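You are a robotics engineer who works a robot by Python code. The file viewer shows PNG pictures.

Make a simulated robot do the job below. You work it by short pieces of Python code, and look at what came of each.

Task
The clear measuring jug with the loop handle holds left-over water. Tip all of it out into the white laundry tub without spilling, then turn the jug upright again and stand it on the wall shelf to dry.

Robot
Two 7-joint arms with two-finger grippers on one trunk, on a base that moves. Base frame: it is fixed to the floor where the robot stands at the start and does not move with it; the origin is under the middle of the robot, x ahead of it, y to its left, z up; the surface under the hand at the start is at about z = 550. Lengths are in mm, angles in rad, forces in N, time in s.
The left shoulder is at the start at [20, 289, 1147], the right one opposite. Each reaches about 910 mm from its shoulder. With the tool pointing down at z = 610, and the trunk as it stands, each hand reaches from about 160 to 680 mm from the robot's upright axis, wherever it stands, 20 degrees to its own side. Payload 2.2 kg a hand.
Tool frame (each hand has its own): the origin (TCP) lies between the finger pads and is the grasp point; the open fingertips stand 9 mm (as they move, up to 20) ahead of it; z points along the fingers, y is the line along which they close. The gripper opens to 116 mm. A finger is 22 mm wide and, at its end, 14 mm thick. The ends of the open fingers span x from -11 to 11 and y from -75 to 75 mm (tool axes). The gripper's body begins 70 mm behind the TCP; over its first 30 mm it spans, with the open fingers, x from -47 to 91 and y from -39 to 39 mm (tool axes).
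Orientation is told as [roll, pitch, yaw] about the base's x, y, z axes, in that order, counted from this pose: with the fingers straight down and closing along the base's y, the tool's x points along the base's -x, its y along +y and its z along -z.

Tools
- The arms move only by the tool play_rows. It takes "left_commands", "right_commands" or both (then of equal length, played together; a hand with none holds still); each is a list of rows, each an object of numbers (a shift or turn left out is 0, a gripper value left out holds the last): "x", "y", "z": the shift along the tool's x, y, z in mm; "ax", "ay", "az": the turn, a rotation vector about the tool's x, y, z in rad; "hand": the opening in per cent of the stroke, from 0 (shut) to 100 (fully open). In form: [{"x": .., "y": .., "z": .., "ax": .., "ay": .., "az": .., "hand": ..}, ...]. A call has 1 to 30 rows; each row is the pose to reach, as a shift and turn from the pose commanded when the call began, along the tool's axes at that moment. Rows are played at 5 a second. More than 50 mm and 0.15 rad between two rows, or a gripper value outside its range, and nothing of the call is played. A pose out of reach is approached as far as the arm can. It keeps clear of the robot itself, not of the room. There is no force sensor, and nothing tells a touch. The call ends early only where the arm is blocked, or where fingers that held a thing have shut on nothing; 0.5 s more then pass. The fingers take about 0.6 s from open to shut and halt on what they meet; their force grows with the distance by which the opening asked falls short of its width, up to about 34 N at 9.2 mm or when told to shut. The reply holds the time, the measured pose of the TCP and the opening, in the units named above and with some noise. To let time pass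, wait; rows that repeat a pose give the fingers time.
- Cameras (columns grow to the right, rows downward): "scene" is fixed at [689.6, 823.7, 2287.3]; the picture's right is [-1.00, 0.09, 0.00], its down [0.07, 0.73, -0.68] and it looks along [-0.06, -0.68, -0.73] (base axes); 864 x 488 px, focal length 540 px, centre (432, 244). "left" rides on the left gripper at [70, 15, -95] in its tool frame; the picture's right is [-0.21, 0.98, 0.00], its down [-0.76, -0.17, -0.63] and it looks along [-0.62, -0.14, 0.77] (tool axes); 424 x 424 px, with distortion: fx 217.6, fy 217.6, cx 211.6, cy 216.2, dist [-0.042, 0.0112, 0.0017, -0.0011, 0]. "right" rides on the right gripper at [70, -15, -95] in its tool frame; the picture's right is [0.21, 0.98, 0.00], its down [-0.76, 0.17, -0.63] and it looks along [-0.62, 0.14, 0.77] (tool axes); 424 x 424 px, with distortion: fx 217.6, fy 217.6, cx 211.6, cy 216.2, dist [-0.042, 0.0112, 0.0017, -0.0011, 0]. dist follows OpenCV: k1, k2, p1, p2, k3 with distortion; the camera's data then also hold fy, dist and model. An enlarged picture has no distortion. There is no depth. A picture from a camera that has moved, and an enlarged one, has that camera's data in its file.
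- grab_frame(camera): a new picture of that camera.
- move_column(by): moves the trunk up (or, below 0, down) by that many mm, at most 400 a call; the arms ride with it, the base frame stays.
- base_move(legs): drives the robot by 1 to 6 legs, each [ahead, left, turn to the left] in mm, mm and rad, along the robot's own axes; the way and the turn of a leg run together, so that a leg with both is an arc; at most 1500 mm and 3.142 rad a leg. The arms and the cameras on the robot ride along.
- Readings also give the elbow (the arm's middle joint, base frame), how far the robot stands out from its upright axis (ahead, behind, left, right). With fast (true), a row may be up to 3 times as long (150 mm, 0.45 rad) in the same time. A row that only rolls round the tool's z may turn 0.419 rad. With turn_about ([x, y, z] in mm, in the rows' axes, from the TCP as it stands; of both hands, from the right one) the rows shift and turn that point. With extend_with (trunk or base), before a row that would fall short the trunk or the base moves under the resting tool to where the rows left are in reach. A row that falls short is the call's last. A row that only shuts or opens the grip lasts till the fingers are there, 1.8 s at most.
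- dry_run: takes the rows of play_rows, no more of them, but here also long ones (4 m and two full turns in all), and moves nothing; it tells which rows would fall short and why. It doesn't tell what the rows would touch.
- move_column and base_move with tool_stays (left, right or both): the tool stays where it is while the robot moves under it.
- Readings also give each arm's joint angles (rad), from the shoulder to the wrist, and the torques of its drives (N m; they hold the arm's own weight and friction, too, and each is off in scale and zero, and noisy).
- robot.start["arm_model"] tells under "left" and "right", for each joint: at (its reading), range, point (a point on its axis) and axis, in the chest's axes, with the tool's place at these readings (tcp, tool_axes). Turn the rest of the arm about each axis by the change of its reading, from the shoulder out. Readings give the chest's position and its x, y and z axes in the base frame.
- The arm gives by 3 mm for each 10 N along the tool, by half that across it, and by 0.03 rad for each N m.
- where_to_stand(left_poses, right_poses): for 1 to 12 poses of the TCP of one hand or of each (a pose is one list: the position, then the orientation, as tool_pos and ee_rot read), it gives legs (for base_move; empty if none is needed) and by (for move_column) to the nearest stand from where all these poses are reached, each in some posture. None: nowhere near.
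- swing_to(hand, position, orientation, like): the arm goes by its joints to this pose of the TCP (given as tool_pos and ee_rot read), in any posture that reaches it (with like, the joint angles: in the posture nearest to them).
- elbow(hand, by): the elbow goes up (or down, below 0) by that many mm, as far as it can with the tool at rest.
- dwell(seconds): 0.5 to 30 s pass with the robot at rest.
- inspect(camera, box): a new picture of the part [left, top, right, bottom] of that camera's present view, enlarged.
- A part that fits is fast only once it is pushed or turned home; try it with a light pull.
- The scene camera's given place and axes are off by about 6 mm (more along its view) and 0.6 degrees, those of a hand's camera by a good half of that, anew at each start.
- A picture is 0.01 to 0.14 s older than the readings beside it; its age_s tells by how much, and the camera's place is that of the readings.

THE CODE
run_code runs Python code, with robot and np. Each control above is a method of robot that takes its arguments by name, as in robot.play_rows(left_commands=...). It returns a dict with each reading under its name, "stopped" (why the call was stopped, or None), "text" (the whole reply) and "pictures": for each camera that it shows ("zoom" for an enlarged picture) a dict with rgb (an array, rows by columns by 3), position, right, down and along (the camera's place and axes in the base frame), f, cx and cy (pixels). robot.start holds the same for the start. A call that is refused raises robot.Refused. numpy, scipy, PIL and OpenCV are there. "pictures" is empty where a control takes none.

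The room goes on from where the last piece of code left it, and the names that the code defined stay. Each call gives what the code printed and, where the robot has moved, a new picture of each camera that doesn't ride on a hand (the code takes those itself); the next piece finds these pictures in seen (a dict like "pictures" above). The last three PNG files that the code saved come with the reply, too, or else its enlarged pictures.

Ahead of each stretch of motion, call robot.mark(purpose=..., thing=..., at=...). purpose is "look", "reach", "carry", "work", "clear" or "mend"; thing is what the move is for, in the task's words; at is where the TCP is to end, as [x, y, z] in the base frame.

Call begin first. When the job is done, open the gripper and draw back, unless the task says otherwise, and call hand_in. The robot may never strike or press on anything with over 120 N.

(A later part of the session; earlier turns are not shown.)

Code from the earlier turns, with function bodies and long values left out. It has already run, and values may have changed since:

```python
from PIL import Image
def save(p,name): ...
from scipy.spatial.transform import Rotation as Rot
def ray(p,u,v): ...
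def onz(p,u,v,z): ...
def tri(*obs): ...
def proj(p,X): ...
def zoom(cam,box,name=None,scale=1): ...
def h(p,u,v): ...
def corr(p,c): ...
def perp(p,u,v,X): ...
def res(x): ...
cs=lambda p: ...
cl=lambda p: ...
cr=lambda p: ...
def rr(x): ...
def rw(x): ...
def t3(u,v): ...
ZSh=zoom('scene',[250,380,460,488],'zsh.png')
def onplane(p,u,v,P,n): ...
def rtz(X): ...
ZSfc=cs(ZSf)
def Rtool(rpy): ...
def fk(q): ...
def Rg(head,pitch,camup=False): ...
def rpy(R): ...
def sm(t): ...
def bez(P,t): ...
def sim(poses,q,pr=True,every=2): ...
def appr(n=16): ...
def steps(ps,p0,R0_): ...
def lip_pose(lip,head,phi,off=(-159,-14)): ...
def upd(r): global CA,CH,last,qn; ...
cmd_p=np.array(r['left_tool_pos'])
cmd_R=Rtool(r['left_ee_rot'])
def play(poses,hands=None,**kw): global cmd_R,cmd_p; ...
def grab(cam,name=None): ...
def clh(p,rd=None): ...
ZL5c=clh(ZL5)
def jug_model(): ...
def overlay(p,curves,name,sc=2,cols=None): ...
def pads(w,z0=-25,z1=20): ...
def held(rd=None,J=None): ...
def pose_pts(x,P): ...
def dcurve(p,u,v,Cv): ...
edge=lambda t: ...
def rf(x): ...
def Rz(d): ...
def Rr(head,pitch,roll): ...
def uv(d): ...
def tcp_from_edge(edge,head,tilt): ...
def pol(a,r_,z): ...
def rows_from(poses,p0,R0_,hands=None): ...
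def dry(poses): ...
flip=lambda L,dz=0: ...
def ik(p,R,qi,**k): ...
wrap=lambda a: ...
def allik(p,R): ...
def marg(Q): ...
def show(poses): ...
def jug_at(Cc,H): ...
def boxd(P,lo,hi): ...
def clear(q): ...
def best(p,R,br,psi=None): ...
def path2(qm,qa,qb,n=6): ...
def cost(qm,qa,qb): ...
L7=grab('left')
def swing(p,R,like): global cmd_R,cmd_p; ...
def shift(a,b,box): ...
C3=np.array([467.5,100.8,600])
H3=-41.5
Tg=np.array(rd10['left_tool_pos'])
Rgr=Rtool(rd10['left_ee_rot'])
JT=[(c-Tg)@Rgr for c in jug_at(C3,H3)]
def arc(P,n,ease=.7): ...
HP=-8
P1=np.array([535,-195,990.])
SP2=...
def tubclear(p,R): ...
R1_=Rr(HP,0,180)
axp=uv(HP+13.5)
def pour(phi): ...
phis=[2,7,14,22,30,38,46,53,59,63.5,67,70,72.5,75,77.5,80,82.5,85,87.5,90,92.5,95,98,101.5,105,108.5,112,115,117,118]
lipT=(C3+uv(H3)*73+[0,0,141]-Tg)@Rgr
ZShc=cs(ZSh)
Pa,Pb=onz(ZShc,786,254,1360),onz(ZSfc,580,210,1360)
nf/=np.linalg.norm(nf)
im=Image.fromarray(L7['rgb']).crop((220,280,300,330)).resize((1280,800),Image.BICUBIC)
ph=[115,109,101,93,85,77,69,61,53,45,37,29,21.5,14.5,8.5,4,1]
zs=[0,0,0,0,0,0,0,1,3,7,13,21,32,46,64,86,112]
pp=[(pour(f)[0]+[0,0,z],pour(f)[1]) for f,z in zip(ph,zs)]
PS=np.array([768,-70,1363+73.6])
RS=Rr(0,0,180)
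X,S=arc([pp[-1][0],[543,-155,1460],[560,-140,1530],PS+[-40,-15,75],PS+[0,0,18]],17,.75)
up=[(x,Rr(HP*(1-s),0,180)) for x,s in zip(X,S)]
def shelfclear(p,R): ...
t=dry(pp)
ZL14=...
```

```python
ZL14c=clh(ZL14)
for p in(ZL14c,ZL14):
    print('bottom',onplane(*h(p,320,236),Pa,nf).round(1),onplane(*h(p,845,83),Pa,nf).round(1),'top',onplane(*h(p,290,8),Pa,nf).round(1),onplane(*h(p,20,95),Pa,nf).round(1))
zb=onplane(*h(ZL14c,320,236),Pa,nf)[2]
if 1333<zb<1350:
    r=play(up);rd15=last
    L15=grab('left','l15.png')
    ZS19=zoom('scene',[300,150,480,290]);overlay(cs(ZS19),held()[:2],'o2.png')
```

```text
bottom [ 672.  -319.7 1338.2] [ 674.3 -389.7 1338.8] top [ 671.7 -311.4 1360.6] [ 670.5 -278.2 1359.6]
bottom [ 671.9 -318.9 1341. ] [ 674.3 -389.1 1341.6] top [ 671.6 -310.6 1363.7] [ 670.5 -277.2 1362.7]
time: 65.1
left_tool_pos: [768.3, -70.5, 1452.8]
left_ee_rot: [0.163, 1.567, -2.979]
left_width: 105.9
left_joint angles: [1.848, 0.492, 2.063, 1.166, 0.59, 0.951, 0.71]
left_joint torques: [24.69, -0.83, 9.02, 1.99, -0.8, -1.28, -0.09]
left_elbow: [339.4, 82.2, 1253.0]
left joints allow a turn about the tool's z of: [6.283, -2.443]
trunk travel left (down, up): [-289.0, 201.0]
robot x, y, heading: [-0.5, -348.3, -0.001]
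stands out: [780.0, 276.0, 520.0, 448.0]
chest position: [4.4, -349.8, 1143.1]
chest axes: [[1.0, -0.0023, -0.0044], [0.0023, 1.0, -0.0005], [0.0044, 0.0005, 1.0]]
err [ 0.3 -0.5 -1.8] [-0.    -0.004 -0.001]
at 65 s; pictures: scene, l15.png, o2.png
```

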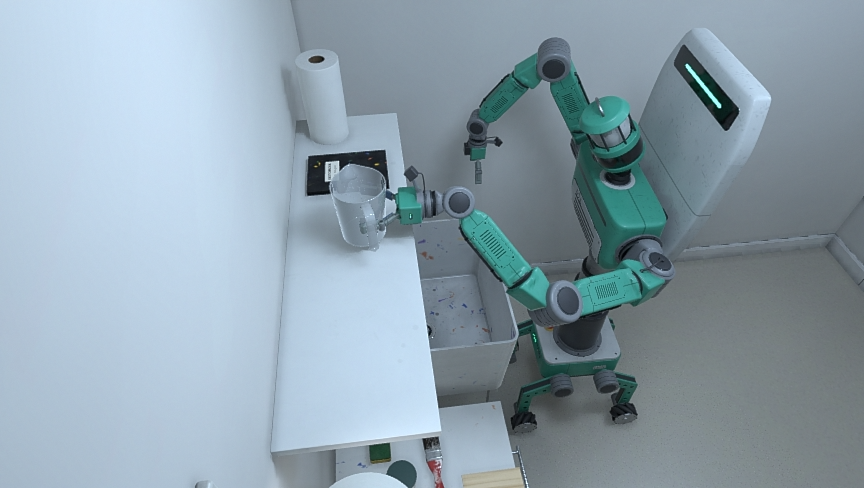

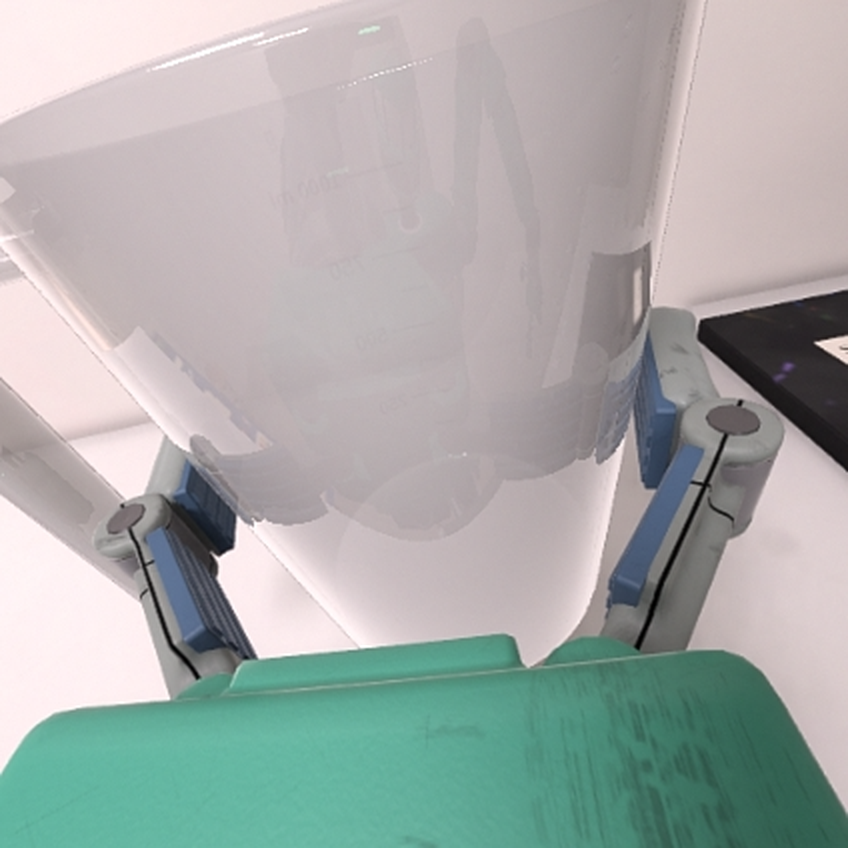

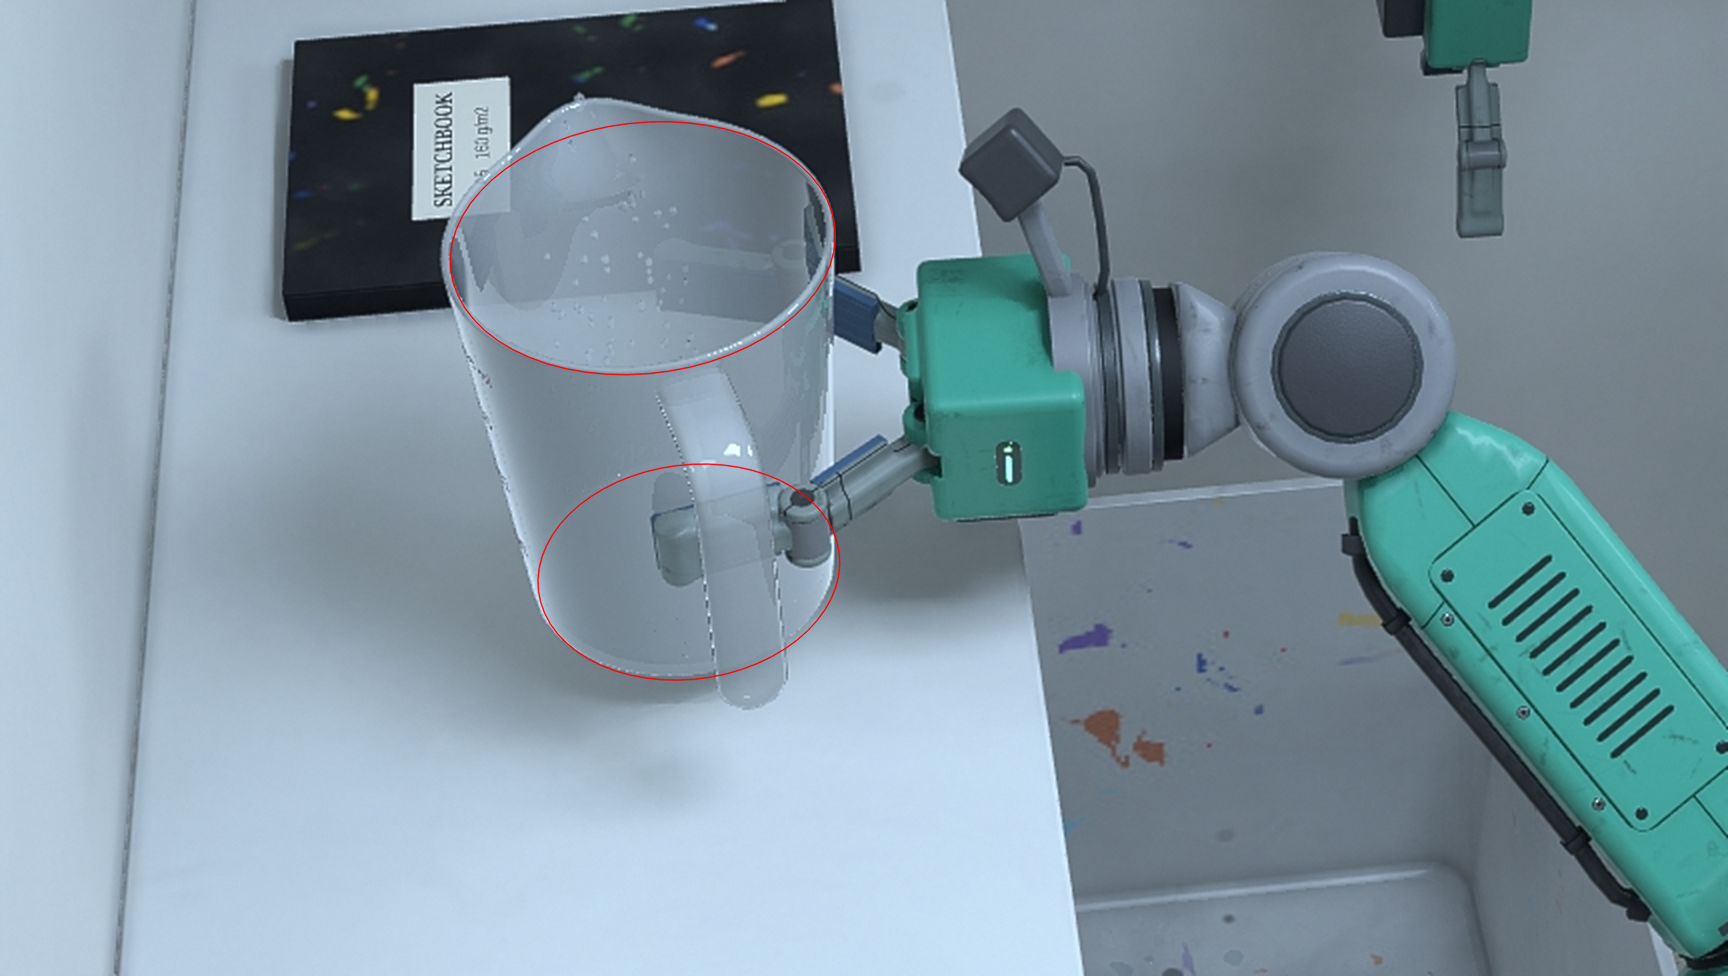

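```python
print('book corner',tri(h(clh(L15),698,340),h(cs(ZS19),288,320)))
p0=cmd_p.copy()
robot.mark(purpose='carry',thing='clear measuring jug',at=[768.,-70.,1433.])
r=play([(p0-[0,0,z],RS) for z in(5,12,17,19.5,20.8)]);rd16=last
L16=grab('left','l16.png')
ZS20=zoom('scene',[300,150,480,290]);overlay(cs(ZS20),[],'o2.png')
print('jug',shift(ZS19,ZS20,(330,290,420,400)),'gripper',shift(ZS19,ZS20,(470,180,540,290)))
```

```text
book corner (array([ 925.1, -233.2, 1358.2]), [0.2, 0.2])
time: 66.6
left_tool_pos: [768.1, -70.2, 1432.9]
left_ee_rot: [0.291, 1.568, -2.849]
left_width: 105.9
left_joint angles: [1.812, 0.52, 2.054, 1.227, 0.559, 0.951, 0.757]
left_joint torques: [23.95, -0.94, 9.33, 1.97, -0.61, -1.08, -0.15]
left_elbow: [337.6, 93.8, 1237.5]
left joints allow a turn about the tool's z of: [6.283, -2.443]
trunk travel left (down, up): [-289.0, 201.0]
robot x, y, heading: [-0.5, -348.3, -0.001]
stands out: [780.0, 276.0, 529.0, 448.0]
chest position: [4.4, -350.0, 1143.1]
chest axes: [[1.0, -0.0022, -0.0045], [0.0022, 1.0, -0.0004], [0.0045, 0.0004, 1.0]]
err [ 0.1 -0.2 -0.9] [ 0.002 -0.003 -0.001]
jug [ 1.4  13.67] gripper [ 1.52 21.89]
at 67 s; pictures: scene, l16.png, o2.png
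```

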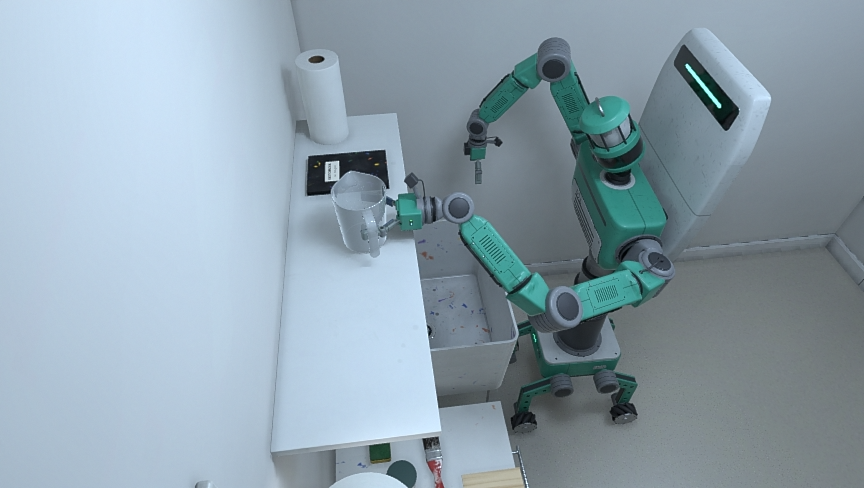

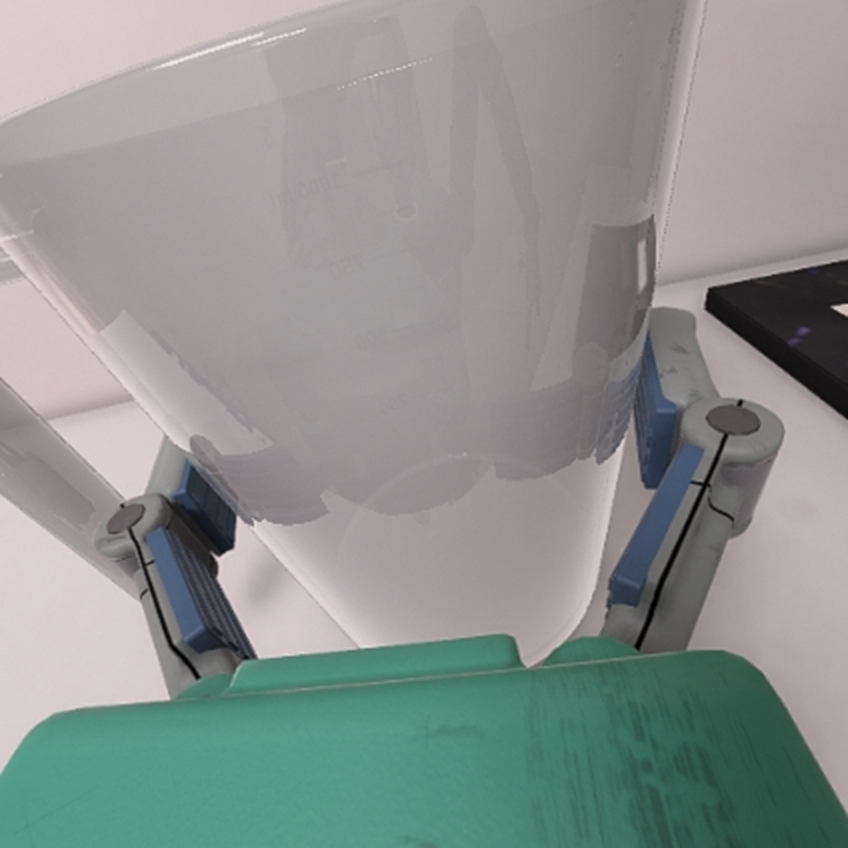

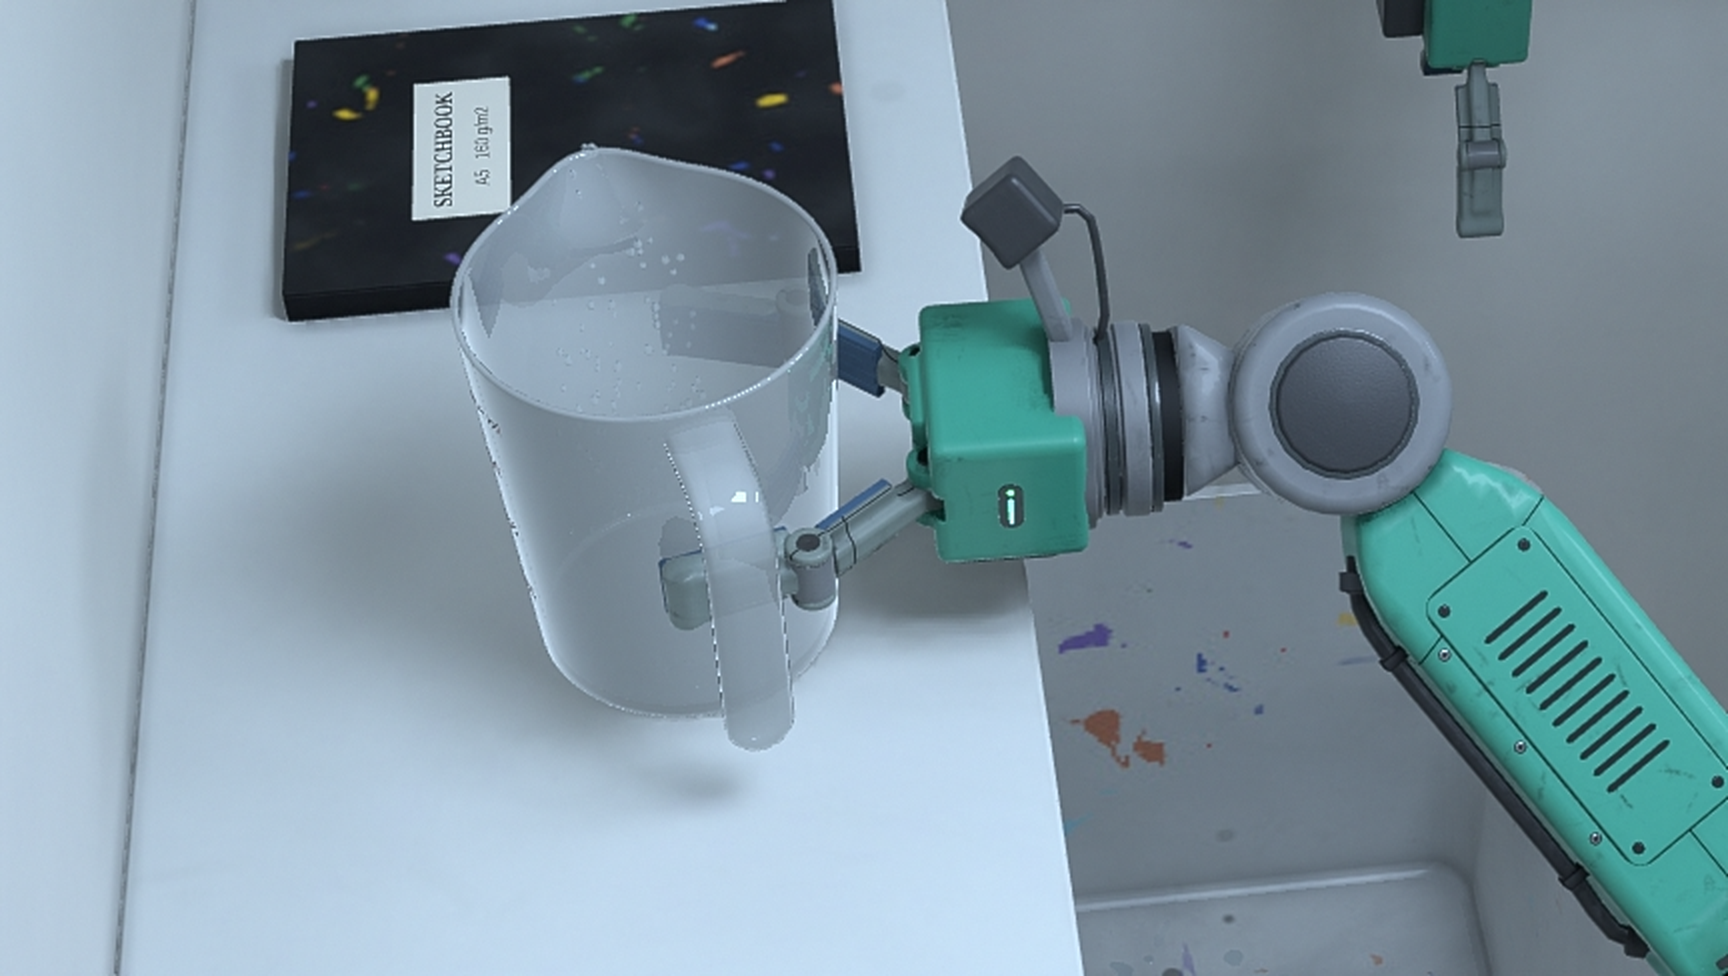

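```python
p0=cmd_p-[0,0,1.6]
r=play([(p0,RS)])
pp=[(p0,RS)]+[(p0+[-d,0,z],RS) for d,z in((6,0),(20,1),(42,2),(72,4),(106,7),(140,10),(168,13),(185,15))]
t=dry(pp);print(t)
robot.mark(purpose='clear',thing='clear measuring jug',at=[float(v) for v in pp[-1][0]])
r=play(pp,[97]+[None]*4+[100]*4)
L17=grab('left','l17.png')
ZS21=zoom('scene',[300,150,480,290]);overlay(cs(ZS21),jug_at(np.array([778.,-69.5,1359.5]),-76.5)[:2],'o2.png')
```

```text
time: 67.1
left_tool_pos: [767.7, -70.3, 1432.9]
left_ee_rot: [0.144, 1.569, -2.994]
left_width: 105.9
left_joint angles: [1.812, 0.522, 2.054, 1.229, 0.559, 0.951, 0.757]
left_joint torques: [22.4, -0.82, 8.23, 2.02, -0.28, -0.8, -0.12]
left_elbow: [337.6, 93.8, 1237.5]
left joints allow a turn about the tool's z of: [6.283, -2.443]
trunk travel left (down, up): [-289.0, 201.0]
robot x, y, heading: [-0.5, -348.3, -0.001]
stands out: [780.0, 276.0, 529.0, 448.0]
chest position: [4.3, -350.0, 1143.1]
chest axes: [[1.0, -0.0022, -0.0044], [0.0022, 1.0, -0.0004], [0.0044, 0.0004, 1.0]]
err [-0.3 -0.3  0.7] [ 0.004 -0.002 -0.   ]
every row is in reach
time: 69.9
left_tool_pos: [582.8, -68.8, 1446.6]
left_ee_rot: [1.215, 1.569, -1.924]
left_width: 114.4
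left_joint angles: [1.84, 0.784, 2.157, 1.88, 0.649, 1.379, 0.915]
left_joint torques: [17.98, -2.24, 8.63, -1.64, -0.78, -0.78, -0.14]
left_elbow: [283.0, 174.5, 1232.8]
left joints allow a turn about the tool's z of: [4.712, -2.269]
trunk travel left (down, up): [-289.0, 201.0]
robot x, y, heading: [-0.6, -348.3, -0.001]
stands out: [593.0, 276.0, 610.0, 448.0]
chest position: [3.9, -350.4, 1144.9]
chest axes: [[1.0, -0.0022, -0.0038], [0.0022, 1.0, -0.0007], [0.0038, 0.0007, 1.0]]
err [-0.2  1.2 -0.6] [ 0.003 -0.001 -0.002]
at 70 s; pictures: scene, l17.png, o2.png
```

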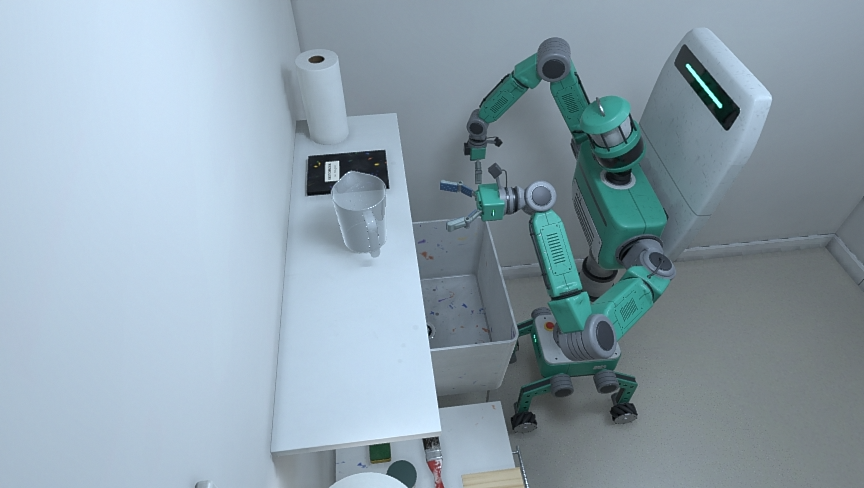

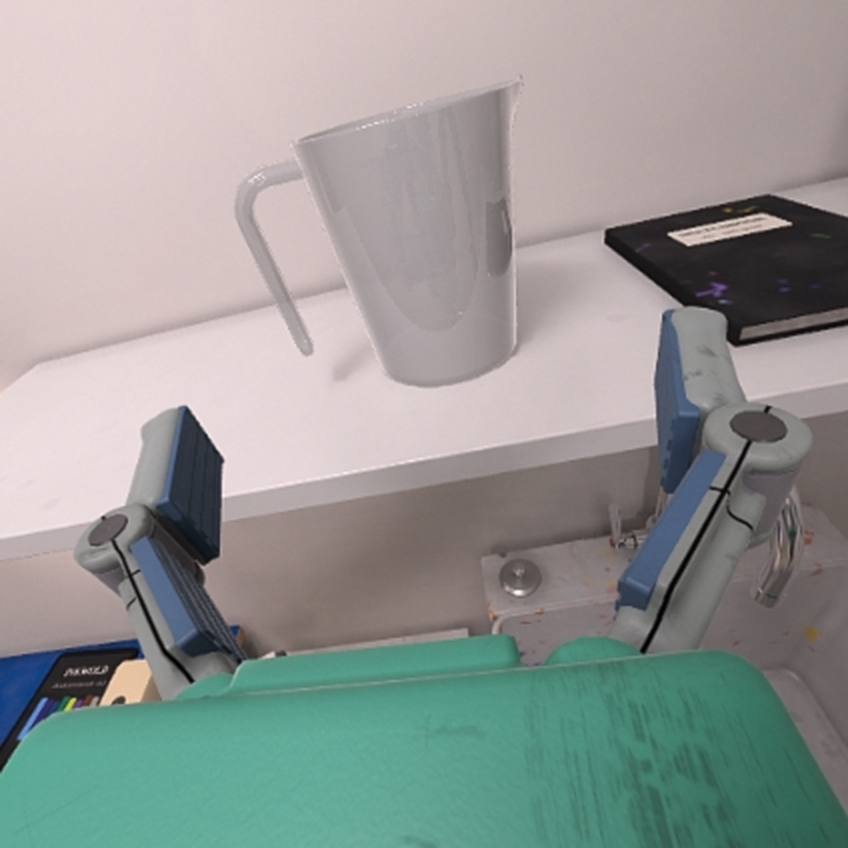

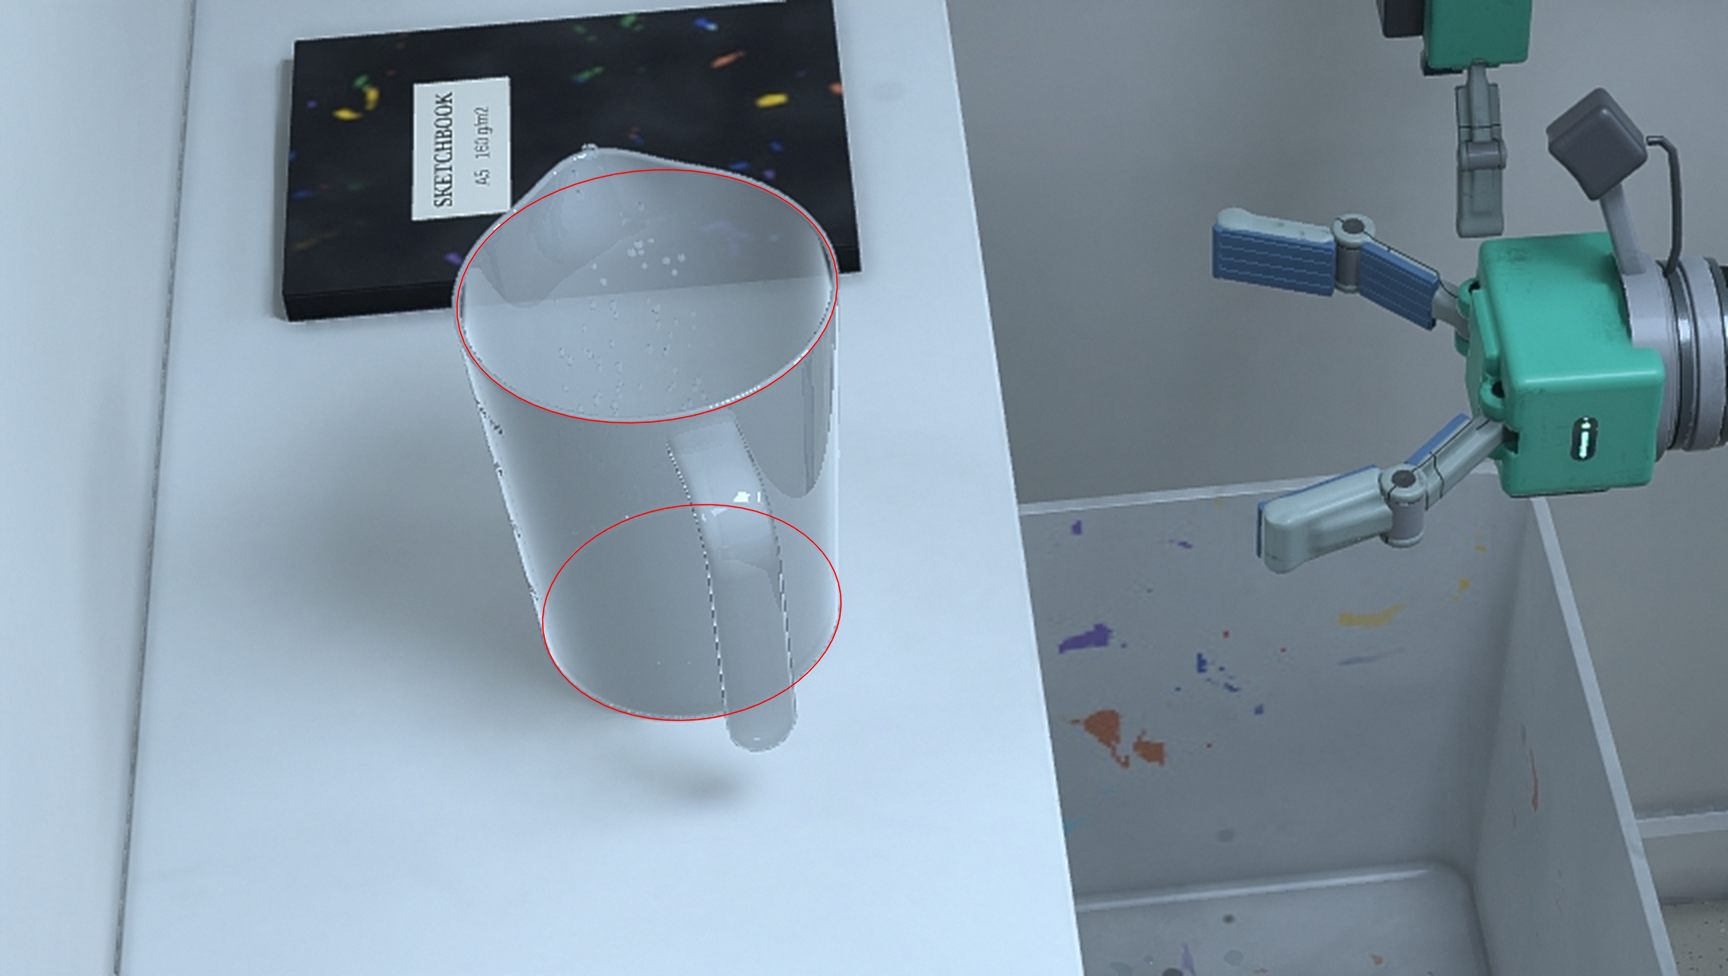

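```python
_=zoom('left',[170,120,275,205],'f1.png',2)
_=zoom('scene',[330,330,600,488],'f2.png')
```

```text
at 70 s; pictures: f1.png, f2.png
```

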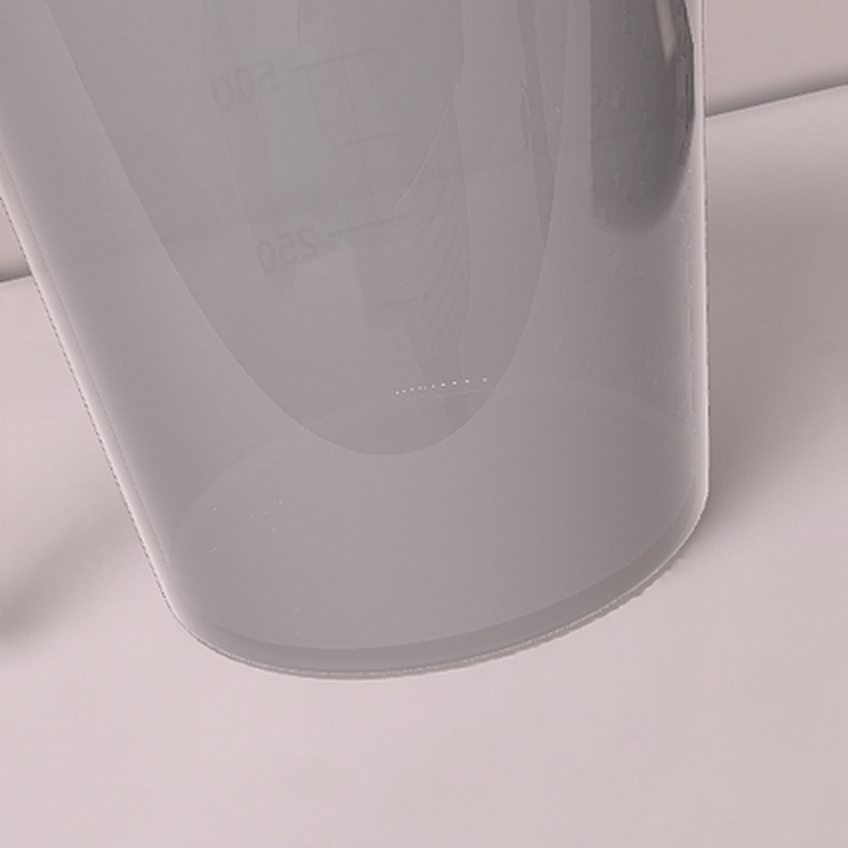

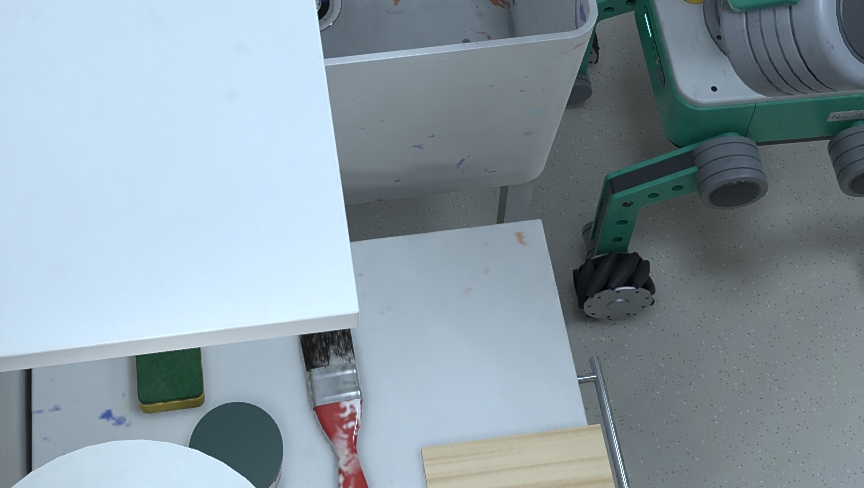

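Request:
hand_in()

```text
Handed in.
```

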